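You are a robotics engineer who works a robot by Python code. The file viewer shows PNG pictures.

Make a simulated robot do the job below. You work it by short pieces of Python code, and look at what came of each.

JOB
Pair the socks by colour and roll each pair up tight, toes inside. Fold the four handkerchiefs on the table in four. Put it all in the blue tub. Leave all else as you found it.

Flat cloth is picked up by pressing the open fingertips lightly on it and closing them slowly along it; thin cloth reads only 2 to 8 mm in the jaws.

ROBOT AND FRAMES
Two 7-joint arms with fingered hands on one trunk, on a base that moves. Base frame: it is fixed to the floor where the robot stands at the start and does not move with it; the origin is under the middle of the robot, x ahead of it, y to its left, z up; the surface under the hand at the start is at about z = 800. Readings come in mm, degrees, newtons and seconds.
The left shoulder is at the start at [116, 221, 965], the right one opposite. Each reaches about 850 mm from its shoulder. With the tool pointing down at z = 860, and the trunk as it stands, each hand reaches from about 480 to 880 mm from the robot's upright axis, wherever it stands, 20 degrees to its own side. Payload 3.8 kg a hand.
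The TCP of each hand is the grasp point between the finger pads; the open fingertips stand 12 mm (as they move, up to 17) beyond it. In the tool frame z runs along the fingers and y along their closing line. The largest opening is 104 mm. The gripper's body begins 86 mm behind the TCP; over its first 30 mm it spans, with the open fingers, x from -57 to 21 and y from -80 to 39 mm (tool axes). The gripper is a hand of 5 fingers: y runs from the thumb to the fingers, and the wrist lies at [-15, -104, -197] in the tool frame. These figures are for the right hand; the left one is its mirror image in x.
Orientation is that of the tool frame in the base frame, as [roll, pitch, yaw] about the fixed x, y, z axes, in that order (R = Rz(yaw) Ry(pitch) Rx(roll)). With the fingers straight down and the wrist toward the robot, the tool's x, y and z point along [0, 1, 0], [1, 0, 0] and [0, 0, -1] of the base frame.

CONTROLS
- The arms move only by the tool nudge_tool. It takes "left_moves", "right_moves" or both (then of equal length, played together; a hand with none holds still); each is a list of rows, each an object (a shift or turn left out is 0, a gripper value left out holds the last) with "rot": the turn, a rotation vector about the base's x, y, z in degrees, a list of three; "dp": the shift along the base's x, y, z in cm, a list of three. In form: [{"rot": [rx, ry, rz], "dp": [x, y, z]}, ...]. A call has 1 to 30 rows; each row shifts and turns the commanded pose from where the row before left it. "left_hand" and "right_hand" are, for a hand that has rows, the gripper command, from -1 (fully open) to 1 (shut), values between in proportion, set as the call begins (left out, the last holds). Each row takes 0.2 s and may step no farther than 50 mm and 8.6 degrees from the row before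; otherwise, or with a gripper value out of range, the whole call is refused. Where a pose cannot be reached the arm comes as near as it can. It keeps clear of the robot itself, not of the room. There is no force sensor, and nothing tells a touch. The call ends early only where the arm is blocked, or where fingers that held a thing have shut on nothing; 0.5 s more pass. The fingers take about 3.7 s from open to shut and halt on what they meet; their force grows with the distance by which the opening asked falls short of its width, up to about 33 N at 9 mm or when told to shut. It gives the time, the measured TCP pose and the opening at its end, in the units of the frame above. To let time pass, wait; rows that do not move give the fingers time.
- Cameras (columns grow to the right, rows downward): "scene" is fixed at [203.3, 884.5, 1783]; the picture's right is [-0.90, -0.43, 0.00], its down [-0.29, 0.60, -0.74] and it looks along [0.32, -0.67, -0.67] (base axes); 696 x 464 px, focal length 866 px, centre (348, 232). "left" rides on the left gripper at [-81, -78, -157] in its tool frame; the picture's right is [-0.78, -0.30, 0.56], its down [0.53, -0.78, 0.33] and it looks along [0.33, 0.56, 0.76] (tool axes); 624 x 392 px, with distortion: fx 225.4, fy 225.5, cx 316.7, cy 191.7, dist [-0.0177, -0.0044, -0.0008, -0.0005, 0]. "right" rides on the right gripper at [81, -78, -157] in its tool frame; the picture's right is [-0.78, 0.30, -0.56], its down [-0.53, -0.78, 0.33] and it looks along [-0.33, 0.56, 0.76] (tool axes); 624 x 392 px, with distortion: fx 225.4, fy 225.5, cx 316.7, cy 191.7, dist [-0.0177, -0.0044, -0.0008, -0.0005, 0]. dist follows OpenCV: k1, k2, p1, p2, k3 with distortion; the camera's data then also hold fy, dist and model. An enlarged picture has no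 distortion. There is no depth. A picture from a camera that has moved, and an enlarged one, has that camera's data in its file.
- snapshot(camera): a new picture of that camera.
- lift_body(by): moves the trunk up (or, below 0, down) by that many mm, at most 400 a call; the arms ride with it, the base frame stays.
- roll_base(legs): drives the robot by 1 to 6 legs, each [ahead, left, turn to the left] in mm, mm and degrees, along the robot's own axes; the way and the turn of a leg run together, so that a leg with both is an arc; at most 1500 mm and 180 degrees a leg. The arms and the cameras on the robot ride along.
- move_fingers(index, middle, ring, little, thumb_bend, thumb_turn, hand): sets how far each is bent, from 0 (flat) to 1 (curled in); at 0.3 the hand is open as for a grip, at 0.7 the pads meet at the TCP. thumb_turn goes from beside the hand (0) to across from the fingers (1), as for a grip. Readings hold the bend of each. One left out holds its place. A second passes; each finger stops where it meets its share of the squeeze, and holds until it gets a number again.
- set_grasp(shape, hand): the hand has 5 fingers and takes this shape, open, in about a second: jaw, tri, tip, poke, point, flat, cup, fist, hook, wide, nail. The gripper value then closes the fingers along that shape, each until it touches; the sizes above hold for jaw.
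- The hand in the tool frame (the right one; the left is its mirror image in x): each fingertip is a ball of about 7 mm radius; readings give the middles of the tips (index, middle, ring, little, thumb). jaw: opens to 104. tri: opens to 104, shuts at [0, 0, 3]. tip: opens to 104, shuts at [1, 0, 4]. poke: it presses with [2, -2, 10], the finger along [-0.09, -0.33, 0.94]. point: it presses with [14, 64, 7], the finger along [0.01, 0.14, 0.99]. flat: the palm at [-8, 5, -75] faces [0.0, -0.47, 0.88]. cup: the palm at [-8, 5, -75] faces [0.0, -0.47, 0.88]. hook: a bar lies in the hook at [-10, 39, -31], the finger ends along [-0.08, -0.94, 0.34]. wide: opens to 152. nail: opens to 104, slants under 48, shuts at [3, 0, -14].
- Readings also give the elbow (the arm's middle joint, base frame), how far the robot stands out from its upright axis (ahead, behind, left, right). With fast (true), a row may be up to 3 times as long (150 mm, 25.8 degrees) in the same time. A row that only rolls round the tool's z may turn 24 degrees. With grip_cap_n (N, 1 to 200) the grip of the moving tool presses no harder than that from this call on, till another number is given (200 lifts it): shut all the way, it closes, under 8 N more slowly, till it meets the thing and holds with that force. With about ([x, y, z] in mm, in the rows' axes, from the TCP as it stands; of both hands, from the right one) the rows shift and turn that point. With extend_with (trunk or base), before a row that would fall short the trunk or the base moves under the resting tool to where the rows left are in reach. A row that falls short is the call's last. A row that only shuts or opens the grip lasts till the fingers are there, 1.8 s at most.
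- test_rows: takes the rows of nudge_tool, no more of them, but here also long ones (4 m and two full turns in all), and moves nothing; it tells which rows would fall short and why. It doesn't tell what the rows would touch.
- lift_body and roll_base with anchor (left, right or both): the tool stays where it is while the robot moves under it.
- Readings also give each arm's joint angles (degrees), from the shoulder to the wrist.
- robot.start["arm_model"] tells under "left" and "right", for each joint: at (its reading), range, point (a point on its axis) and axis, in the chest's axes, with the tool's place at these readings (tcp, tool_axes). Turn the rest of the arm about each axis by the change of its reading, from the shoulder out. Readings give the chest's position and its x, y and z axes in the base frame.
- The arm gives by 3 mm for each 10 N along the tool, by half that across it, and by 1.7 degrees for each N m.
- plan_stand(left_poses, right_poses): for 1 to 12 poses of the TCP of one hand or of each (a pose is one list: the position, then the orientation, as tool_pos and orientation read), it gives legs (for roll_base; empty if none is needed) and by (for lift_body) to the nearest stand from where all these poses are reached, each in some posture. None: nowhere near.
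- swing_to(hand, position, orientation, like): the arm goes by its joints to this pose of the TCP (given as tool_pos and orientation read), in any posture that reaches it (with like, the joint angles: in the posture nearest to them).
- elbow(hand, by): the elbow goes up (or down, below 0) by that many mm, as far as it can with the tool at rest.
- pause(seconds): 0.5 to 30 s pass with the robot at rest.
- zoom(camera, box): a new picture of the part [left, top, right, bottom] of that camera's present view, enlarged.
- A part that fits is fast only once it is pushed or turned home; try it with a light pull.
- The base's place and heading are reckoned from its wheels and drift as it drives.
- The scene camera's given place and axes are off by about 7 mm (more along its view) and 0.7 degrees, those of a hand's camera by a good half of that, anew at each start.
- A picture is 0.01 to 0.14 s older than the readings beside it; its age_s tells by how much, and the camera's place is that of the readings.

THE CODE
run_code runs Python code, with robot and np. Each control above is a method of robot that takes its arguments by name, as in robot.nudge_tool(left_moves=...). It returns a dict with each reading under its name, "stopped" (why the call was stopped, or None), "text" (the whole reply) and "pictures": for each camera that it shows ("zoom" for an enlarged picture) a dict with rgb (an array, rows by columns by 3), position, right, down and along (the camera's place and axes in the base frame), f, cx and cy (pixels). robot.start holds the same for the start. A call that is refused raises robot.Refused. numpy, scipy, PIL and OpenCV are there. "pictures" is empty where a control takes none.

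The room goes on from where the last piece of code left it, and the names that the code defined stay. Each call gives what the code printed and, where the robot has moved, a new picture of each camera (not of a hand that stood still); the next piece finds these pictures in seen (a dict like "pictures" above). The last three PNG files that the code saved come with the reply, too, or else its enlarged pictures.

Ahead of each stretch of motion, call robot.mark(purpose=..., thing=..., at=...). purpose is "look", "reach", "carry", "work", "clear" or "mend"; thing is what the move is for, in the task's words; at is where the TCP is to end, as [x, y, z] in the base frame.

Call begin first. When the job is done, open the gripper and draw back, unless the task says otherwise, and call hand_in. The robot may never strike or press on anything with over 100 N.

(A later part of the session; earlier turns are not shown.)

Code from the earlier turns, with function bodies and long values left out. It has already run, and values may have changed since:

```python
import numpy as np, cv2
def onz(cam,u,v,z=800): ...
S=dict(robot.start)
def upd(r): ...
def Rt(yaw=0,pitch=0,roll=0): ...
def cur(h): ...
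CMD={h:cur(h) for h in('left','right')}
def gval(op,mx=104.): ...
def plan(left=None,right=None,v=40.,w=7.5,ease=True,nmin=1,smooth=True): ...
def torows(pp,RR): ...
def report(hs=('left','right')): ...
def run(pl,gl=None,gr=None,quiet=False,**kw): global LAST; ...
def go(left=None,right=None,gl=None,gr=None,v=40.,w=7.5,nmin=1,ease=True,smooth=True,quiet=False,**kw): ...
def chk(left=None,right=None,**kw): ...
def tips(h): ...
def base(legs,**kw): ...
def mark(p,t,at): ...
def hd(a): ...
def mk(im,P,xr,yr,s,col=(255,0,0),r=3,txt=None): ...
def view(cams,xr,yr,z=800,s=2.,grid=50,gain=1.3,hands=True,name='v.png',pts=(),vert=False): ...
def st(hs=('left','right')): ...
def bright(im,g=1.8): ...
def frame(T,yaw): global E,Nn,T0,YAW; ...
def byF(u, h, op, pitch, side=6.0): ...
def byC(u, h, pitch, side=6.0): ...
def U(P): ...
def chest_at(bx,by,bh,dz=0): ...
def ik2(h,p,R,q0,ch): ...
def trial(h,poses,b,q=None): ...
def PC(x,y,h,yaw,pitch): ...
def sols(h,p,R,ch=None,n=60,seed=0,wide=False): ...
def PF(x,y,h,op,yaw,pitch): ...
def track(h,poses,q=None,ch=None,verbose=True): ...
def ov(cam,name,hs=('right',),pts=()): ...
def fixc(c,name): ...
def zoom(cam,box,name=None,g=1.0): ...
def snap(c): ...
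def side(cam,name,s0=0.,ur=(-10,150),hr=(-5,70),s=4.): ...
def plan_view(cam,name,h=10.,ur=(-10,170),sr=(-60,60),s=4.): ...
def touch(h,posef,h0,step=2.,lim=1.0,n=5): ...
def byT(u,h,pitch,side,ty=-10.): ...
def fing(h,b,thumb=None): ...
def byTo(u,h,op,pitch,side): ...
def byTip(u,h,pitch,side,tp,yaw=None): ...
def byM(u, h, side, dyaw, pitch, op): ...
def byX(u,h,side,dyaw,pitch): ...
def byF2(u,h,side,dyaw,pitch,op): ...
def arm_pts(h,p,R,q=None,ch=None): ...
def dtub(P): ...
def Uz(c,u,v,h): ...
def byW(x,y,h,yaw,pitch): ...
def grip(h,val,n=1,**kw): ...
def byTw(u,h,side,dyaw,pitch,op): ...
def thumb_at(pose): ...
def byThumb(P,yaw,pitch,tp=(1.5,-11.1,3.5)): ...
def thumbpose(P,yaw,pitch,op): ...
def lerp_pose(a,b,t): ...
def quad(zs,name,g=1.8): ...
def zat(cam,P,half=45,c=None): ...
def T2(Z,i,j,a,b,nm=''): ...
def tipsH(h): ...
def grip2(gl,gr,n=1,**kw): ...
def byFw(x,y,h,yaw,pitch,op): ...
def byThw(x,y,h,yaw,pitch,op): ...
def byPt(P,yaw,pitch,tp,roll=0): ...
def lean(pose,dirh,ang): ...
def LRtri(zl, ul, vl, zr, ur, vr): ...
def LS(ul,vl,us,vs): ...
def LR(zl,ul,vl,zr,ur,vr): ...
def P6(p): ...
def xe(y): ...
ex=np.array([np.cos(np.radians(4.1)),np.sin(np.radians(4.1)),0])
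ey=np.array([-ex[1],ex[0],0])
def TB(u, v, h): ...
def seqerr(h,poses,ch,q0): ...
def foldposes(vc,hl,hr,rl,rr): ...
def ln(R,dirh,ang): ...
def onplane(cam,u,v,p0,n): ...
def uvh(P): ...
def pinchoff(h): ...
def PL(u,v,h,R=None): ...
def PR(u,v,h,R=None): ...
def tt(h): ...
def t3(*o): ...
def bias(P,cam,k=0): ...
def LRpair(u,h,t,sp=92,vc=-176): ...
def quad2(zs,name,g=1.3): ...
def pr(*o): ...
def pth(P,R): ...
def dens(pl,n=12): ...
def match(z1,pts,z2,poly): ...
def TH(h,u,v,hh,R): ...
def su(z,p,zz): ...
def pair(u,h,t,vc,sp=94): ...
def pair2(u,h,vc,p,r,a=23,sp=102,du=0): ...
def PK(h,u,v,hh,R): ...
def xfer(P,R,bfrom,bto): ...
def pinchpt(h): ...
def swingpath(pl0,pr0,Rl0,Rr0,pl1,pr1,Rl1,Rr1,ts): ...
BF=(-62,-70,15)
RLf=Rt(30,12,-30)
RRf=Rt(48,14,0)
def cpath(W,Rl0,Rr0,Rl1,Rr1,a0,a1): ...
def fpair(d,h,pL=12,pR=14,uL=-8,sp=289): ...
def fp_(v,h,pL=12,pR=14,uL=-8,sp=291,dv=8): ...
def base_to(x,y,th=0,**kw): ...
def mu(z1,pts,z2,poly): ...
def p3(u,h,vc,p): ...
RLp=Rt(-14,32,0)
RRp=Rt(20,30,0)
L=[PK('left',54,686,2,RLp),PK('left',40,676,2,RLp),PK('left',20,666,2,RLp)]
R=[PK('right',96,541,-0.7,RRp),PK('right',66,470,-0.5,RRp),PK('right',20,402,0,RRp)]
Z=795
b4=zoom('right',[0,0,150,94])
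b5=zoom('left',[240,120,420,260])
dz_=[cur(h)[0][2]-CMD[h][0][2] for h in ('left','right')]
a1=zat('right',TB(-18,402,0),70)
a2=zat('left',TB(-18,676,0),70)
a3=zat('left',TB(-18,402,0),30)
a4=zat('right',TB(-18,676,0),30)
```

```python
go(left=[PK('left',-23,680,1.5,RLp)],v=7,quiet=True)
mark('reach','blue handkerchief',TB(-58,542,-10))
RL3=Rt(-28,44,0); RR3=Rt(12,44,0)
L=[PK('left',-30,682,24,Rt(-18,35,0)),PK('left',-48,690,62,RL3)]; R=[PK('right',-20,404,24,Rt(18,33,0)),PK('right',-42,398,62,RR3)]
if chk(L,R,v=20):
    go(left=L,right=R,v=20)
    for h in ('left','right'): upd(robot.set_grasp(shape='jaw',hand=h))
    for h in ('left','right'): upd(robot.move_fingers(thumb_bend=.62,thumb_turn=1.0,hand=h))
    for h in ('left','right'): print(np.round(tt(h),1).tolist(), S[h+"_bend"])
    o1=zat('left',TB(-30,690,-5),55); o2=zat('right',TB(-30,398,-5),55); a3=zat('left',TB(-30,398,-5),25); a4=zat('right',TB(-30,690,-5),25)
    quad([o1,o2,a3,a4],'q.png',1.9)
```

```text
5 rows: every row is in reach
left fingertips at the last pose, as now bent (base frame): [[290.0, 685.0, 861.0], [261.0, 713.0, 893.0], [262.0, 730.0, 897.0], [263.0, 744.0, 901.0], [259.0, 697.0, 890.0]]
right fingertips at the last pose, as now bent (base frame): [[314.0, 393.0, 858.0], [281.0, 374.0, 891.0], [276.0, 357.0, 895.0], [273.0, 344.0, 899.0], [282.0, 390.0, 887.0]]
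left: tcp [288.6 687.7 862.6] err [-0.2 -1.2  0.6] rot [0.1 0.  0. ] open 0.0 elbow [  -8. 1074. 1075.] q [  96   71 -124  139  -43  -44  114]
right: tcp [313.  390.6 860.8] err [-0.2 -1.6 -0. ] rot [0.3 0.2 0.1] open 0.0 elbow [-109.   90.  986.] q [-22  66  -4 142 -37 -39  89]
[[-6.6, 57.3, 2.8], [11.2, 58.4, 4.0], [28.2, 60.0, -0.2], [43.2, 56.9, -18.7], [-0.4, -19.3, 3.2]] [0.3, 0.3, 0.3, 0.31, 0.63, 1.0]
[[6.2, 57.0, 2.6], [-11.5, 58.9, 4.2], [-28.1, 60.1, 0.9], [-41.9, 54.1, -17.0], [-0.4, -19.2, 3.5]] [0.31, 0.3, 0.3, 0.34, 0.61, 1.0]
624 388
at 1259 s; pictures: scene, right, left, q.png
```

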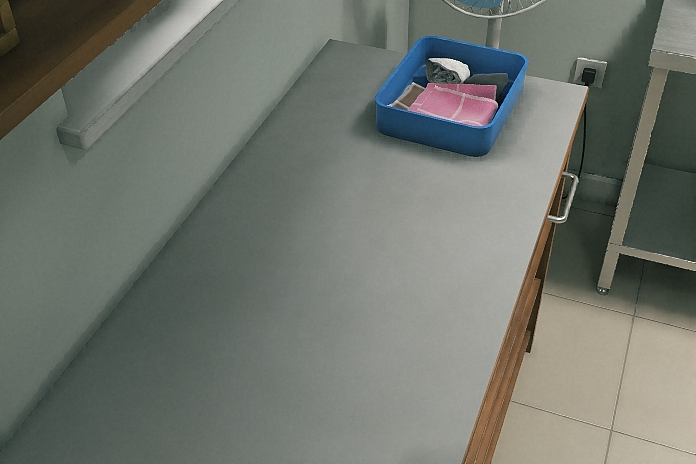

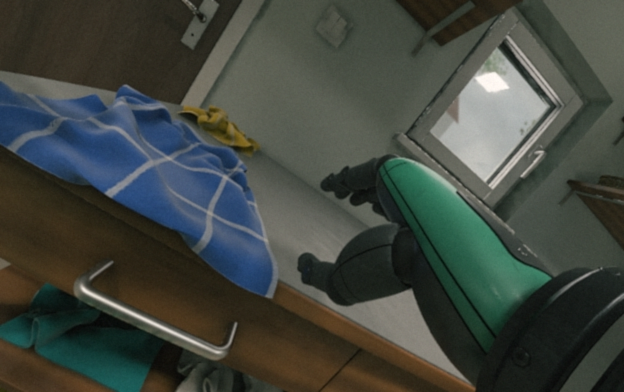

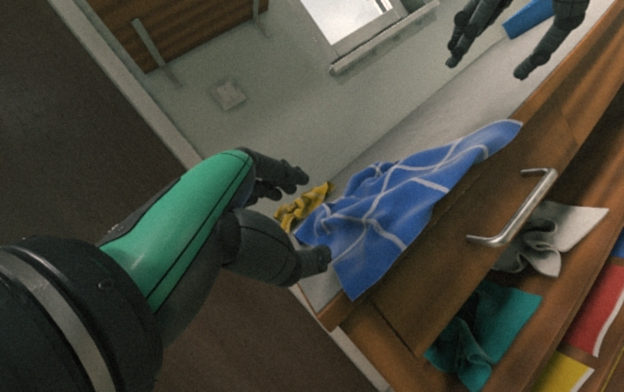

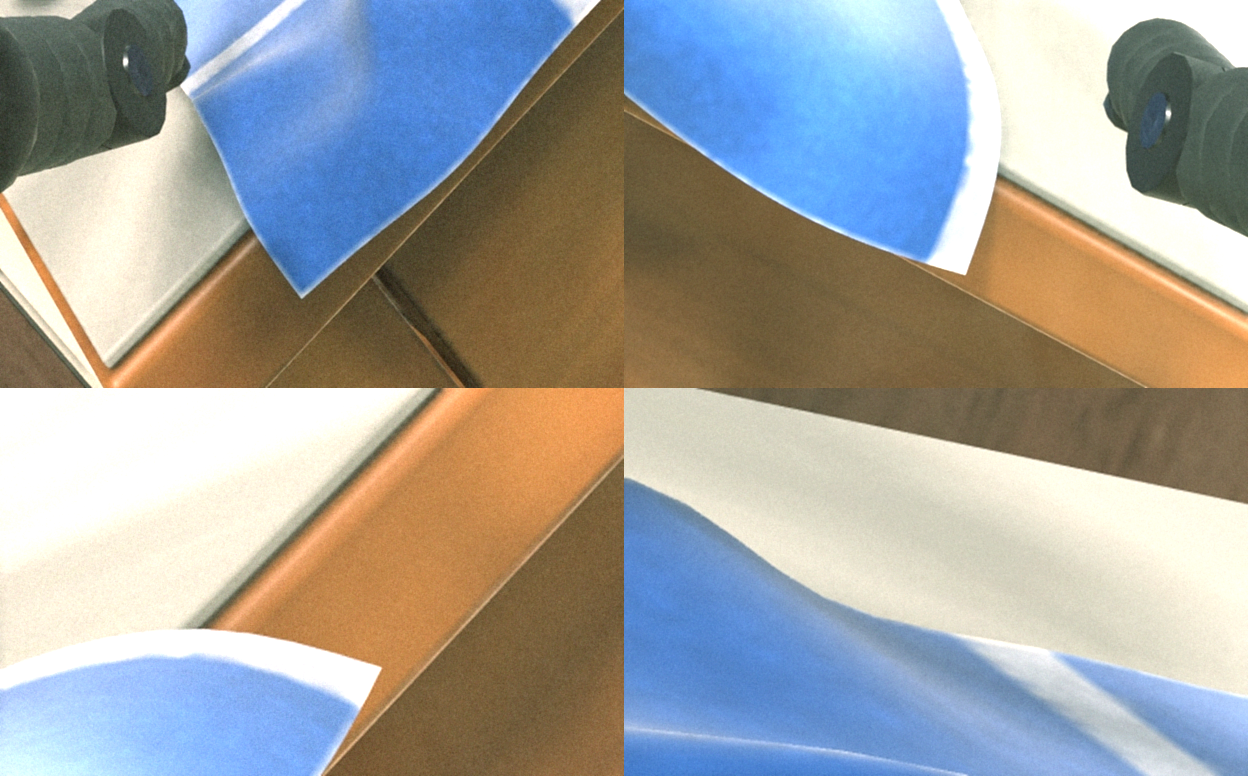

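```python
THO={h:tt(h)[4] for h in ('left','right')}
L=[TH('left',-64,696,10,RL3),TH('left',-64,694,-26,RL3)]; R=[TH('right',-61,398,10,RR3),TH('right',-62,399,-26,RR3)]
if chk(L,R,v=16):
    go(left=L,right=R,v=16)
    for h in ('left','right'): print(np.round([uvh(p) for p in tips(h)]).tolist())
    a1=zat('left',TB(-30,690,-5),55); a2=zat('right',TB(-30,398,-5),55)
    quad([a1,a2,o1,o2],'q.png',1.9)
```

```text
6 rows: every row is in reach
left fingertips at the last pose, as now bent (base frame): [[318.0, 658.0, 825.0], [327.0, 672.0, 825.0], [333.0, 688.0, 829.0], [326.0, 709.0, 840.0], [272.0, 689.0, 772.0]]
right fingertips at the last pose, as now bent (base frame): [[347.0, 411.0, 824.0], [353.0, 395.0, 825.0], [354.0, 377.0, 828.0], [341.0, 360.0, 836.0], [295.0, 394.0, 771.0]]
left: tcp [281.4 683.3 787.3] err [-0.5 -1.   0.6] rot [ 0.1  0.  -0.1] open 62.4 elbow [  14. 1058. 1037.] q [  82   64 -122  129  -57  -49  121]
right: tcp [306.  396.3 786.3] err [ 0.3 -1.  -0.6] rot [0.4 0.2 0.3] open 60.8 elbow [-137.  123.  935.] q [-20  54 -14 132 -55 -32  94]
[[-21.0, 659.0, 28.0], [-11.0, 673.0, 28.0], [-3.0, 688.0, 32.0], [-8.0, 709.0, 43.0], [-64.0, 693.0, -25.0]]
[[-9.0, 412.0, 27.0], [-4.0, 395.0, 27.0], [-3.0, 378.0, 30.0], [-18.0, 362.0, 40.0], [-62.0, 398.0, -26.0]]
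624 388
at 1261 s; pictures: scene, right, left, q.png
```

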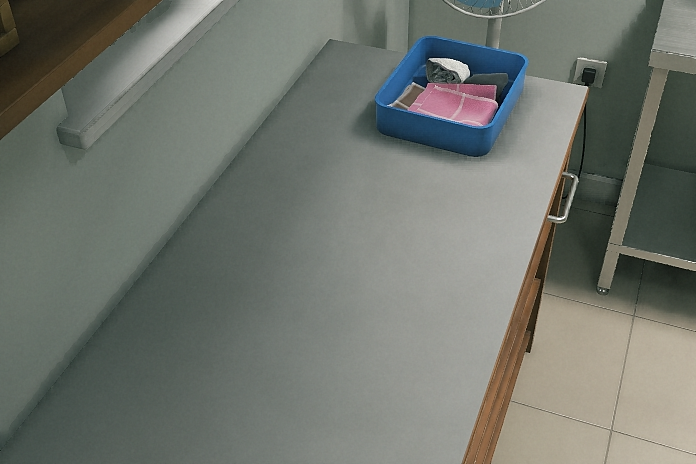

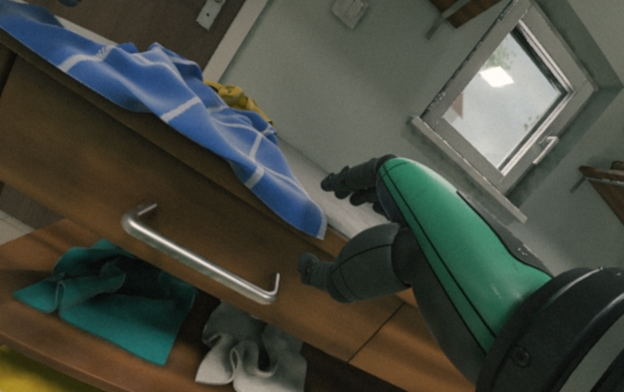

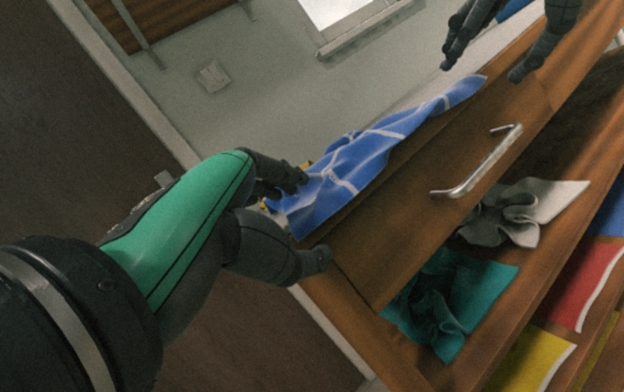

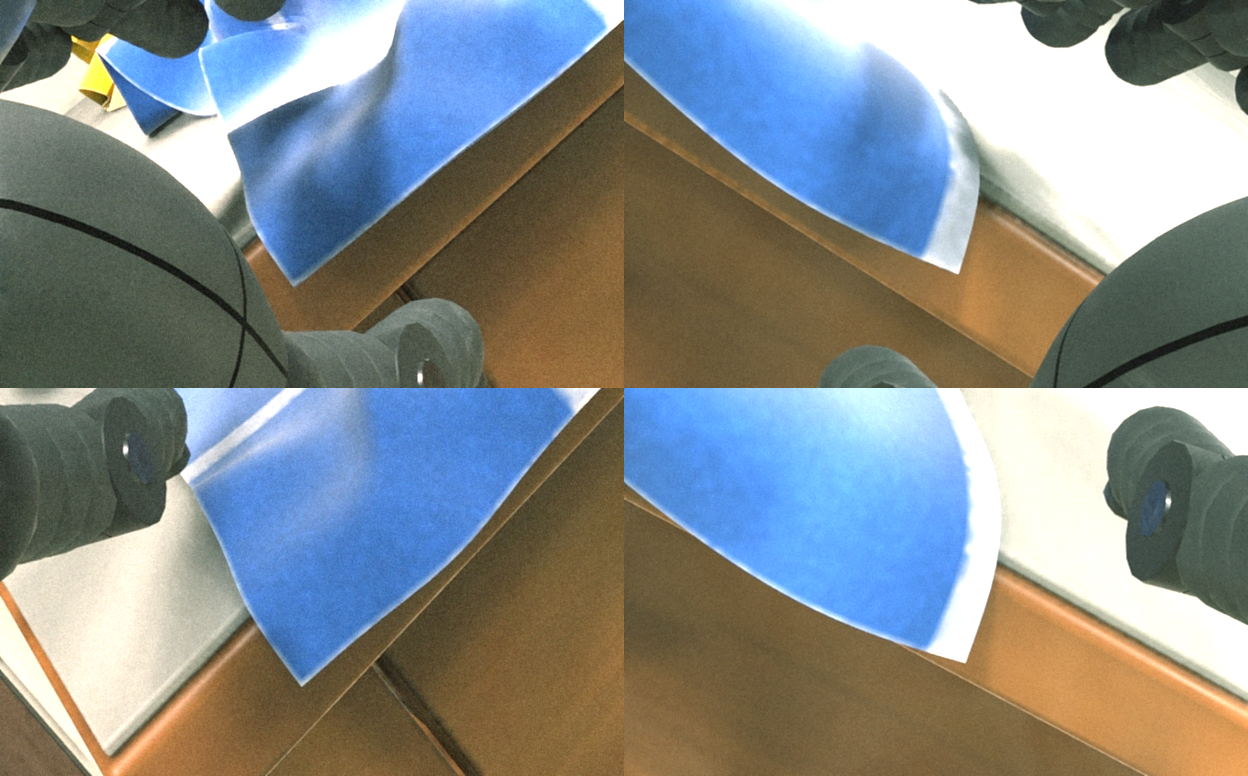

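```python
def line2(z1,pa,pb,z2,pc):
    o=np.array(z1['position']); n=np.cross(onz(z1,*pa,0)-o,onz(z1,*pb,0)-o); n/=np.linalg.norm(n)
    return np.round(uvh(onplane(z2,*pc,o,n)),1)
print('B',t3((o1,302,297),(a1,294,286)),'A',t3((o2,342,274),(a2,334,273)))
print('B near',mu(a1,[(350,243),(420,185)],o1,[(302,297),(380,232),(450,175),(500,115)]))
print('A near',mu(a2,[(250,238),(170,195)],o2,[(342,274),(240,240),(150,200),(60,140)]))
print('L band low',line2(o1,(268,385),(620,12),a1,(380,308)),line2(o1,(268,385),(620,12),a1,(620,82)),' top',line2(o1,(115,368),(248,228),a1,(246,247)))
print('R band low',line2(o2,(280,260),(520,386),a2,(300,308)),' top',line2(o2,(376,178),(620,310),a2,(420,237)))
```

```text
B (array([-39.7, 702.7, -11.1]), np.float64(0.2)) A (array([-33.8, 387.6, -12.8]), np.float64(0.7))
B near [([-40.0, 692.0, -12.0], 0.1), ([-44.0, 677.0, -11.0], 0.0)]
A near [([-36.0, 404.0, -15.0], 0.0), ([-37.0, 420.0, -16.0], 0.1)]
L band low [-24.6 693.5 -28.7] [-25.7 634.2 -27.2]  top [-23.5 704.3  -5. ]
R band low [-21.7 384.6 -25.8]  top [-18.7 374.5  -3.5]
at 1261 s; pictures: none, as the robot has not moved
```

```python
mark('reach','blue handkerchief',TB(-26,546,9))
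L=[TH('left',-46,691,-29,RL3),TH('left',-34,690,-27,RL3),TH('left',-33.5,690,-6,RL3),TH('left',-32,690,5,RL3),TH('left',-26,690,8,RL3)]
R=[TH('right',-44,401,-31,RR3),TH('right',-31,401,-30,RR3),TH('right',-30.5,401,-6,RR3),TH('right',-29,401,5,RR3),TH('right',-23,401,8,RR3)]
if chk(L,R,v=9): go(left=L,right=R,v=9)
for h in ('left','right'): print(np.round(uvh(tips(h)[4])), S[h+'_bend'])
a1=zat('left',TB(-26,692,10),50); a2=zat('right',TB(-23,400,10),50); a3=zat('left',TB(-23,400,10),22)
quad([a1,a2,a3],'q.png',1.9)
```

```text
10 rows: every row is in reach
left fingertips at the last pose, as now bent (base frame): [[356.0, 656.0, 859.0], [365.0, 671.0, 859.0], [371.0, 687.0, 863.0], [365.0, 707.0, 874.0], [310.0, 688.0, 806.0]]
right fingertips at the last pose, as now bent (base frame): [[386.0, 415.0, 858.0], [391.0, 399.0, 859.0], [393.0, 382.0, 862.0], [379.0, 365.0, 871.0], [333.0, 398.0, 805.0]]
left: tcp [320.1 682.6 821.2] err [ 0.1 -0.4  0.5] rot [ 0.1  0.  -0.1] open 60.7 elbow [  22. 1057. 1052.] q [  88   63 -119  128  -48  -44  119]
right: tcp [344.2 400.9 820.4] err [-0.2 -1.2 -0.5] rot [0.3 0.3 0.3] open 61.0 elbow [-95. 115. 937.] q [ -8  58 -18 132 -39 -35  84]
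[-24. 689.  10.] [0.3, 0.3, 0.3, 0.3, 0.62, 1.0]
[-23. 400.   8.] [0.31, 0.3, 0.3, 0.32, 0.49, 1.0]
624 388
at 1264 s; pictures: scene, right, left, q.png
```

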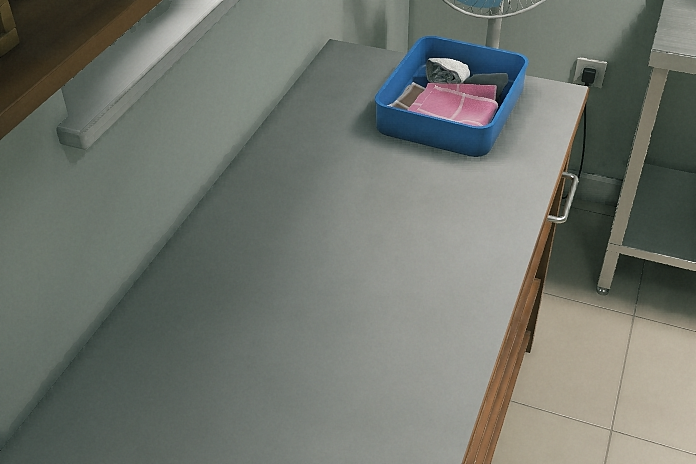

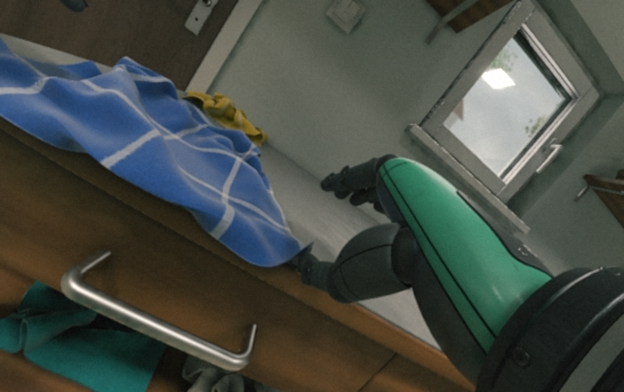

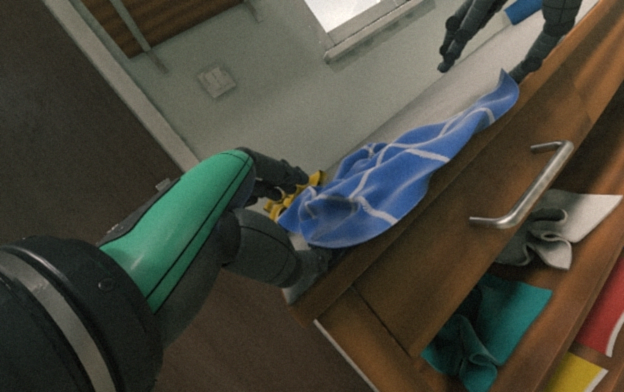

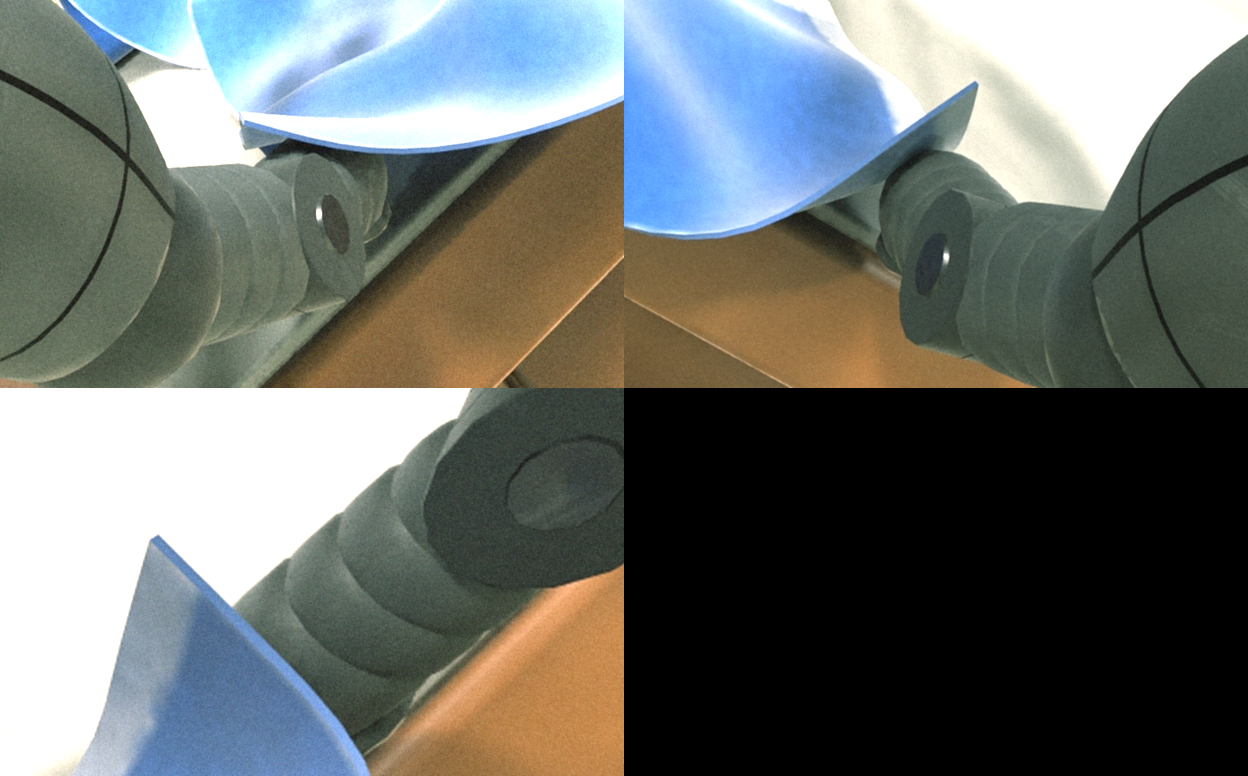

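```python
go(right=[(CMD['right'][0]+3*ey-[0,0,1.],RR3)],v=5,quiet=True)
for h in ('left','right'): upd(robot.move_fingers(index=.76,middle=.76,thumb_bend=.72,hand=h))
upd(robot.pause(seconds=1.4))
for h in ('left','right'): print(np.round(tt(h),1).tolist(), S[h+'_bend'])
oL=pinchoff('left'); oR=pinchoff('right'); print(uvh(pinchpt('left')),uvh(pinchpt('right')))
quad([zat('left',pinchpt('left'),40), zat('right',pinchpt('right'),40), zat('left',pinchpt('right'),20)],'q.png',1.9)
```

```text
[[-6.2, 4.7, 3.2], [8.3, -4.1, -6.9], [28.2, 60.0, -0.2], [43.2, 56.9, -18.7], [-1.5, -7.6, 2.6]] [0.71, 0.76, 0.3, 0.3, 0.71, 1.0]
[[6.2, 4.8, 2.3], [-11.2, 0.6, -5.2], [-28.1, 60.1, 0.9], [-42.8, 55.5, -18.4], [0.9, -5.4, 1.4]] [0.71, 0.74, 0.3, 0.32, 0.71, 1.0]
[-17.2 680.   21. ] [-11.2 407.9  21.3]
624 388
at 1269 s; pictures: scene, right, left, q.png
```

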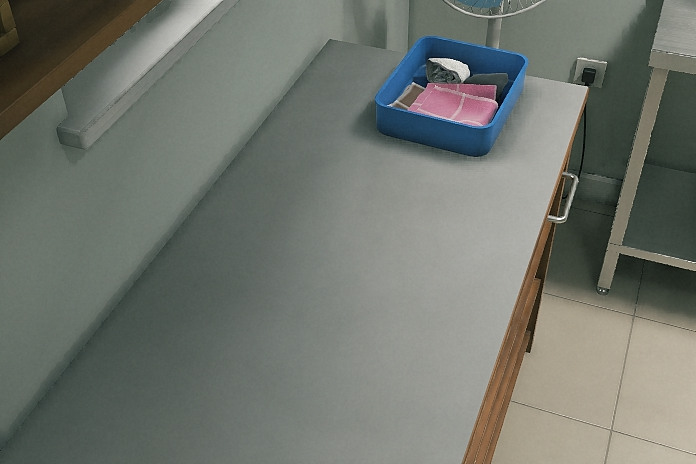

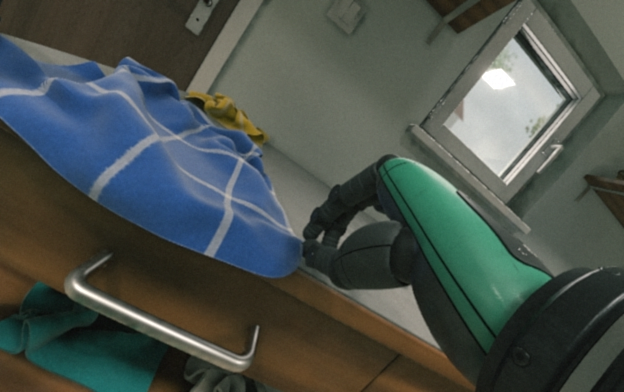

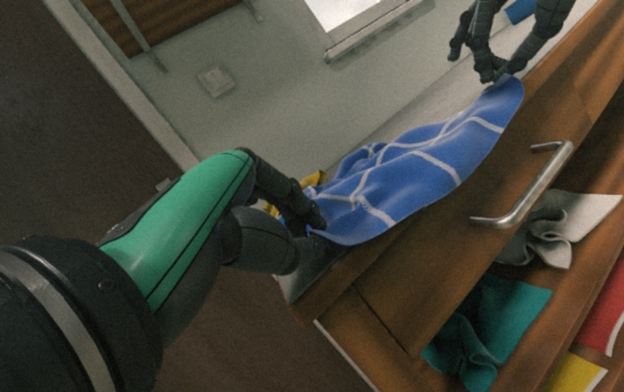

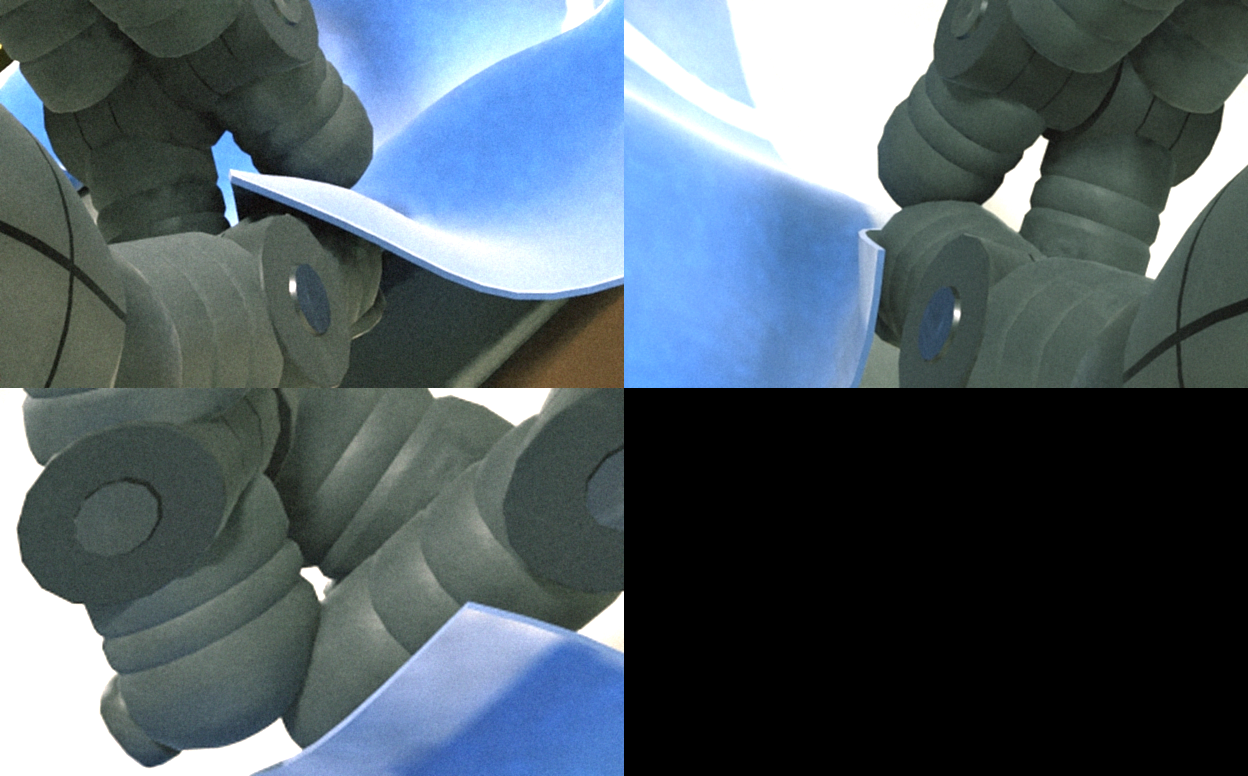

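```python
mark('mend','blue handkerchief',TB(-62,405,-20))
go(right=[(CMD['right'][0]-14*ex-5*ey+[0,0,2.],RR3),(CMD['right'][0]-42*ex-3*ey+[0,0,6.],RR3)],v=12)
upd(robot.set_grasp(shape='jaw',hand='right')); upd(robot.move_fingers(thumb_bend=.62,thumb_turn=1.0,hand='right'))
o2=zat('right',TB(-30,410,-10),60); o3=zat('left',TB(-30,410,-10),30)
THO['right']=tt('right')[4]; print(THO['right'],np.round([uvh(p) for p in tips('right')]).tolist())
quad([o2,o3],'q.png',1.9)
```

```text
right: tcp [302.7 397.3 825.4] err [ 0.2 -1.8 -0.5] rot [0.3 0.2 0.2] open 0.0 elbow [-123.  103.  962.] q [-22  61 -11 139 -46 -37  91]
[  0.2 -17.5   3.1] [[-12.0, 414.0, 64.0], [-7.0, 396.0, 66.0], [-7.0, 380.0, 69.0], [-21.0, 363.0, 78.0], [-64.0, 400.0, 14.0]]
624 388
at 1272 s; pictures: scene, right, q.png
```

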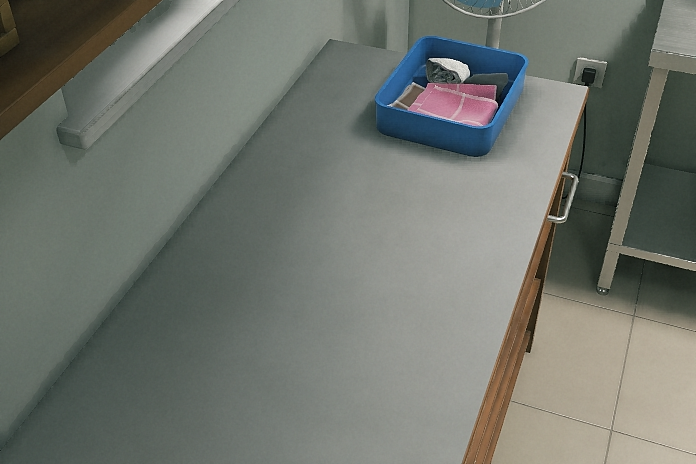

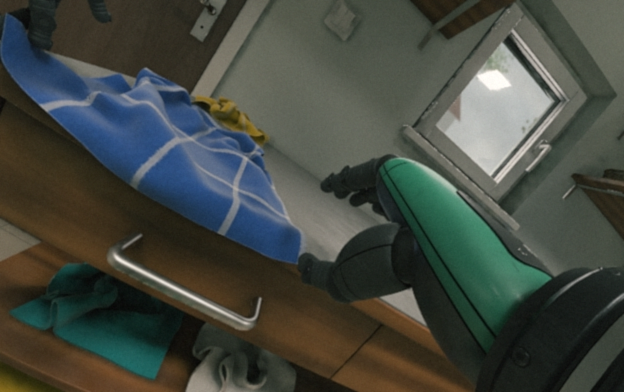

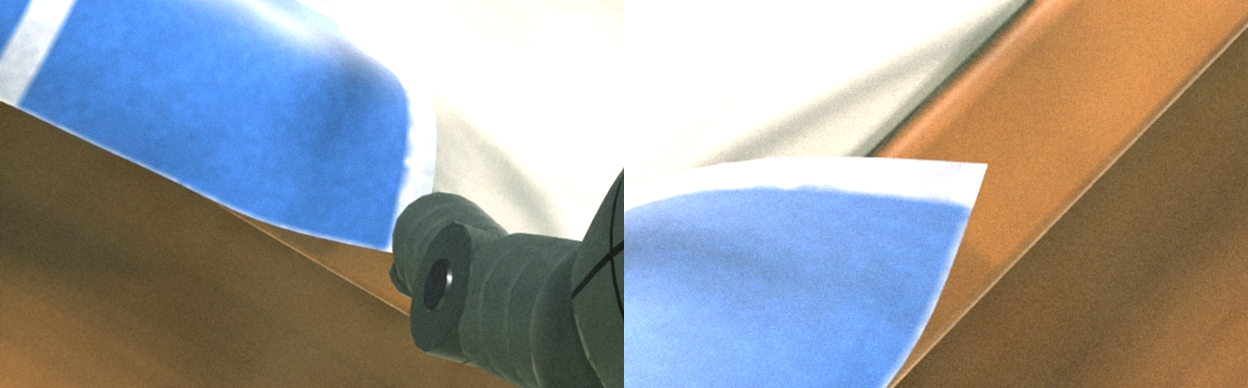

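```python
go(right=[TH('right',-64,404,-30,RR3)],v=14)
a2=zat('right',TB(-30,410,-10),60)
quad([a2,o2],'q.png',1.9); print(np.round([uvh(p) for p in tips('right')]).tolist())
```

```text
right: tcp [302.3 399.5 781.1] err [-0.2 -1.9 -0.3] rot [0.3 0.2 0.3] open 59.4 elbow [-138.  125.  932.] q [-20  53 -16 132 -57 -32  94]
624 388
[[-12.0, 416.0, 20.0], [-8.0, 398.0, 22.0], [-8.0, 382.0, 25.0], [-22.0, 365.0, 35.0], [-64.0, 402.0, -30.0]]
at 1273 s; pictures: scene, right, q.png
```

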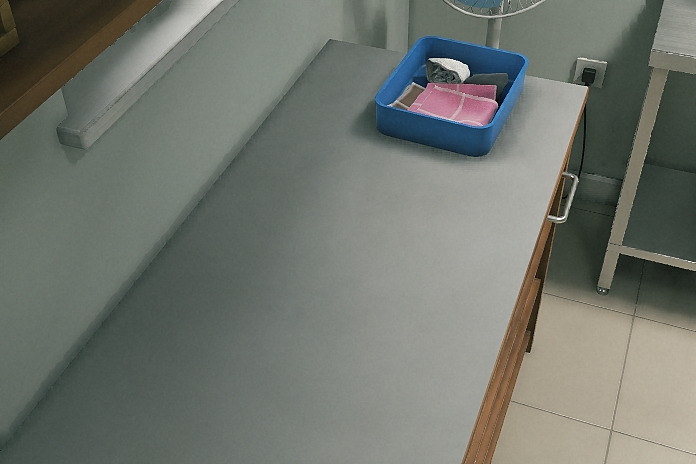

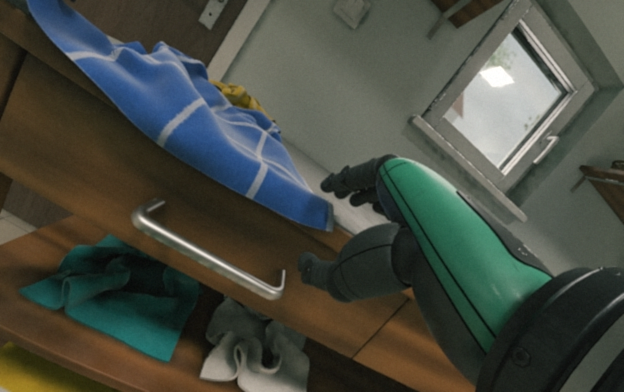

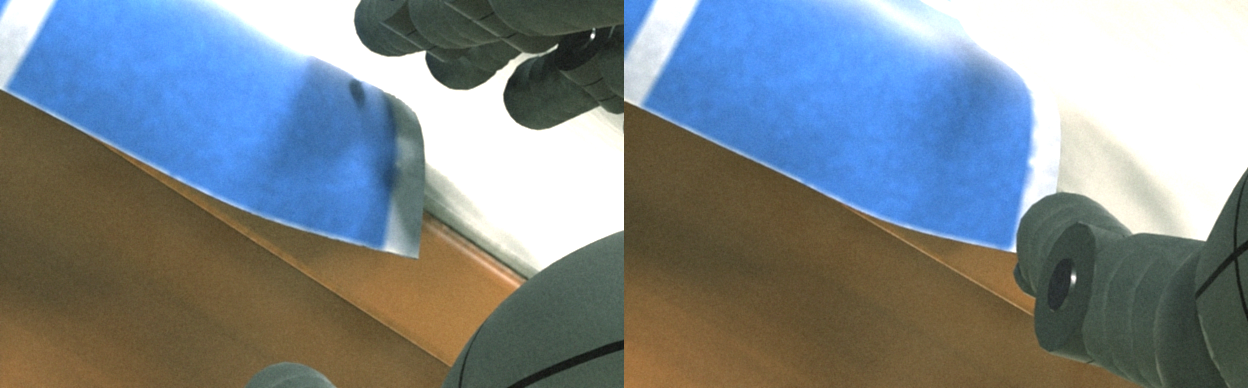

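```python
print('border end',t3((a2,384,248),(o2,388,248)),'stripe',t3((a2,8,92),(o2,18,105)))
print(mu(a2,[(330,236),(270,219),(200,190),(120,151)],o2,[(388,248),(320,237),(260,220),(190,188),(100,143)]))
print('tip',[su(a2,(419,258),zz).tolist() for zz in (785,788)])
```

```text
border end (array([-32.7, 393.8,  -9.8]), np.float64(0.3)) stripe (array([-31.1, 464.5, -25.2]), np.float64(0.1))
[([-36.0, 405.0, -13.0], 0.1), ([-36.0, 416.0, -16.0], 0.1), ([-32.0, 427.0, -20.0], 0.3), ([-30.0, 442.0, -23.0], 0.2)]
tip [[-17.0, 382.0, -12.0], [-28.0, 386.0, -9.0]]
at 1273 s; pictures: none, as the robot has not moved
```

```python
mark('reach','blue handkerchief',TB(-26,409,7))
R=[TH('right',-44,409,-33,RR3),TH('right',-31,410,-31,RR3),TH('right',-30.5,410,-8,RR3),TH('right',-29.5,410,2,RR3),TH('right',-26,410,6,RR3)]
go(right=R,v=9)
print(np.round(uvh(tips('right')[4])), S['right_bend'])
a2=zat('right',TB(-25,405,8),50); a3=zat('left',TB(-25,405,8),22)
quad([a2,a3],'q.png',1.9)
```

```text
right: tcp [340.5 408.1 817.4] err [ 0.5 -2.   0. ] rot [0.3 0.3 0.3] open 59.4 elbow [-96. 120. 932.] q [ -8  56 -20 132 -40 -36  84]
[-26. 408.   6.] [0.32, 0.3, 0.31, 0.32, 0.47, 1.0]
624 388
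at 1276 s; pictures: scene, right, q.png
```

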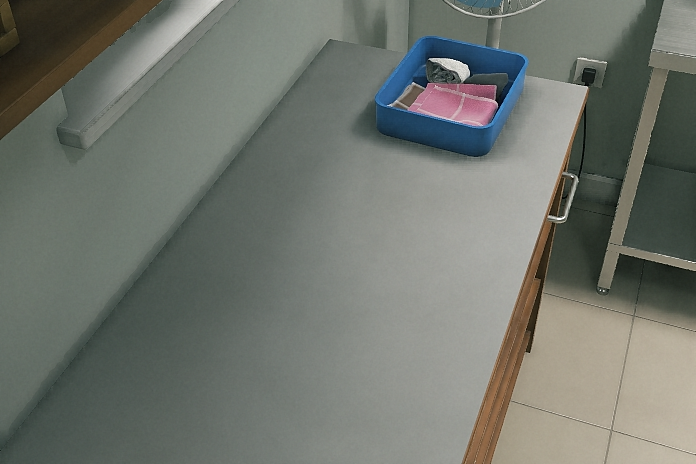

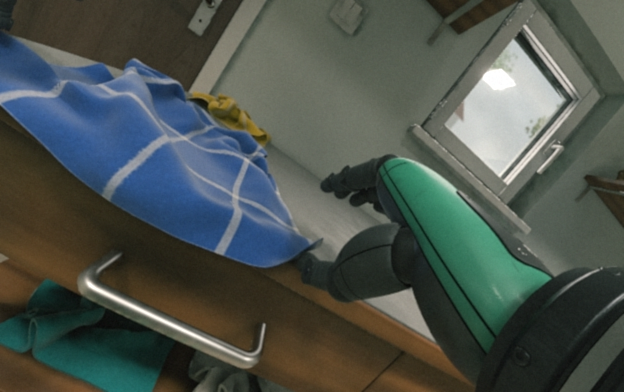

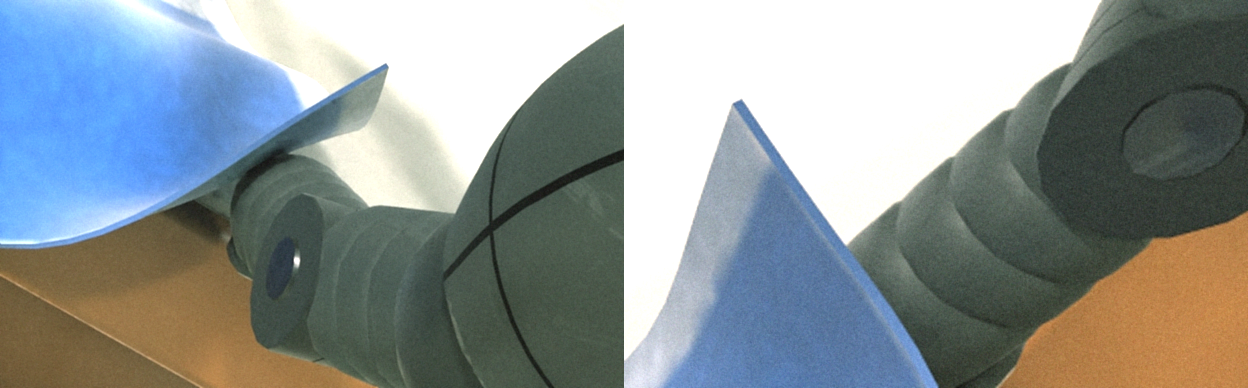

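```python
upd(robot.move_fingers(index=.80,middle=.78,hand='right'))
upd(robot.pause(seconds=1.6))
print(np.round(tt('right'),1).tolist(), S['right_bend'])
z1=zat('right',TB(-22,408,14),40); z2=zat('left',TB(-22,408,14),20)
quad([z1,z2],'q.png',1.9)
```

```text
[[6.2, 0.2, 1.2], [-9.9, -5.9, -10.9], [-27.4, 59.1, 0.3], [-43.1, 55.6, -18.2], [0.2, -17.5, 3.1]] [0.73, 0.77, 0.31, 0.32, 0.63, 1.0]
624 388
at 1279 s; pictures: scene, right, q.png
```

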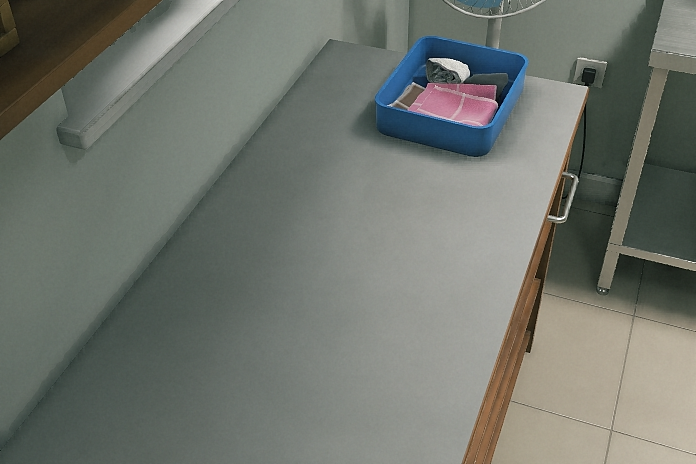

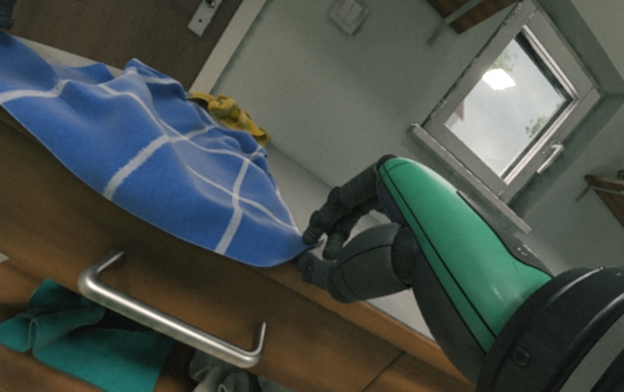

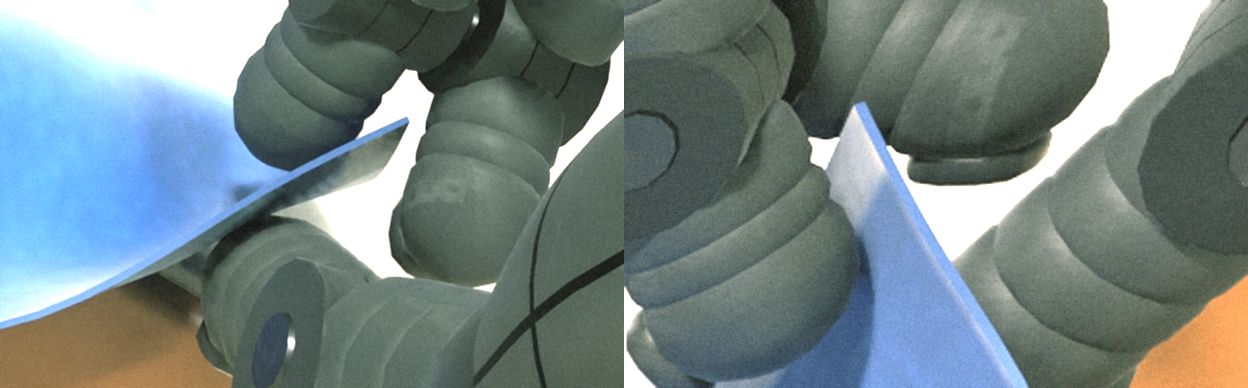

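```python
upd(robot.move_fingers(thumb_bend=.72,hand='right'))
upd(robot.pause(seconds=0.6))
print(np.round(tt('right'),1).tolist(), S['right_bend'])
oR=pinchoff('right')
z1=zat('right',pinchpt('right'),40); z2=zat('left',pinchpt('right'),20)
quad([z1,z2],'q.png',1.9)
```

```text
[[4.9, -1.3, -3.4], [-9.9, -6.5, -10.6], [-27.4, 59.1, 0.3], [-43.1, 55.6, -18.2], [-0.1, -10.8, 2.7]] [0.74, 0.78, 0.31, 0.32, 0.68, 1.0]
624 388
at 1281 s; pictures: scene, right, q.png
```

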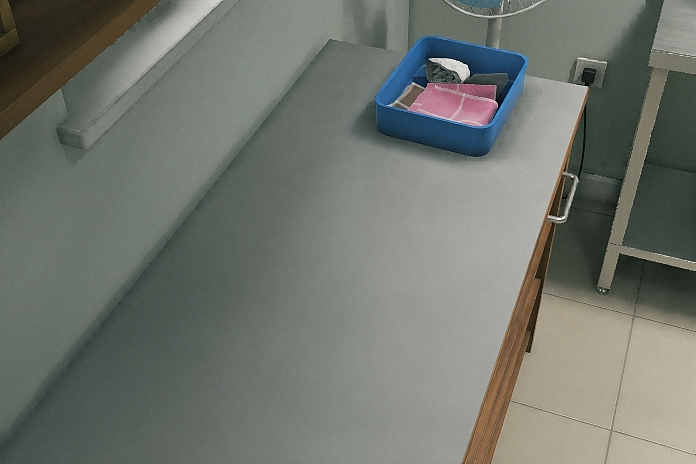

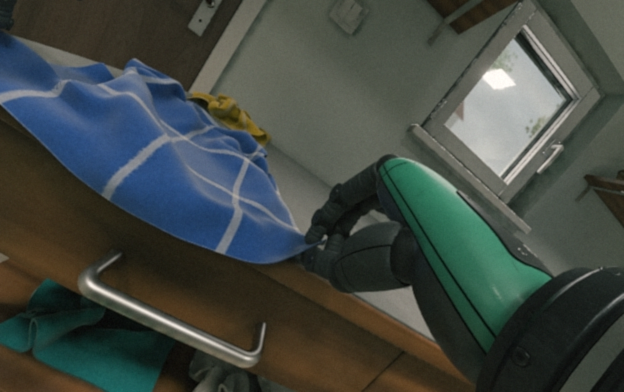

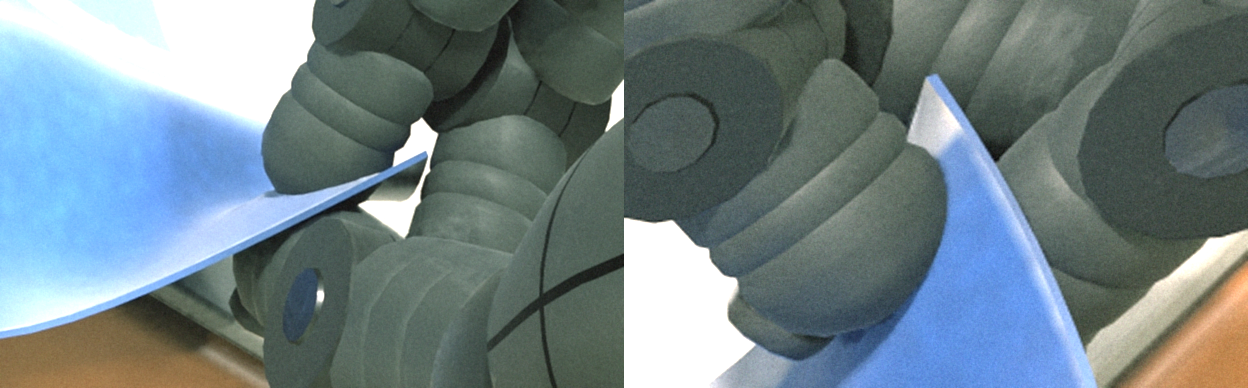

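```python
oL=pinchoff('left'); oR=pinchoff('right'); bnow=S['robot x, y, heading']
pl1,Rl1=xfer(TB(-8,-240,352),RLf,BF,bnow); pr1,Rr1=xfer(TB(276,-234,352),RRf,BF,bnow)
c0=(pinchpt('left')+pinchpt('right'))/2; c1=(pl1+pr1)/2; print(uvh(c0),uvh(c1),np.linalg.norm(pinchpt('left')-pinchpt('right')))
d1=pl1-pr1; a1_=np.degrees(np.arctan2(d1[1],d1[0]))%360
W=[(TB(0,545,70),0.0,272),(TB(50,535,180),0.04,278),(TB(90,510,290),0.18,282),(TB(85,440,348),0.55,283),(c1,1,284)]
L,R=cpath(W,CMD['left'][1],CMD['right'][1],Rl1,Rr1,95,a1_)
mark('carry','blue handkerchief',c1)
if chk(L,R,v=30):
    go(left=L[:3],right=R[:3],v=[16,28,30],quiet=True)
    a1=zat('left',TB(80,510,160),190); a2=zat('right',TB(80,510,160),190); quad([a1,a2,zat('left',pinchpt('left'),40),zat('right',pinchpt('right'),40)],'q.png',1.9)
```

```text
[-18.8 545.5  18.5] [ 33.5 301.4 352. ] 269.80629376390505
24 rows: every row is in reach
left fingertips at the last pose, as now bent (base frame): [[262.0, 319.0, 1152.0], [248.0, 333.0, 1151.0], [306.0, 366.0, 1149.0], [294.0, 386.0, 1157.0], [249.0, 319.0, 1147.0]]
right fingertips at the last pose, as now bent (base frame): [[540.0, 292.0, 1152.0], [543.0, 275.0, 1159.0], [607.0, 300.0, 1164.0], [610.0, 283.0, 1180.0], [537.0, 283.0, 1144.0]]
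624 388
at 1285 s; pictures: scene, right, left, q.png
```

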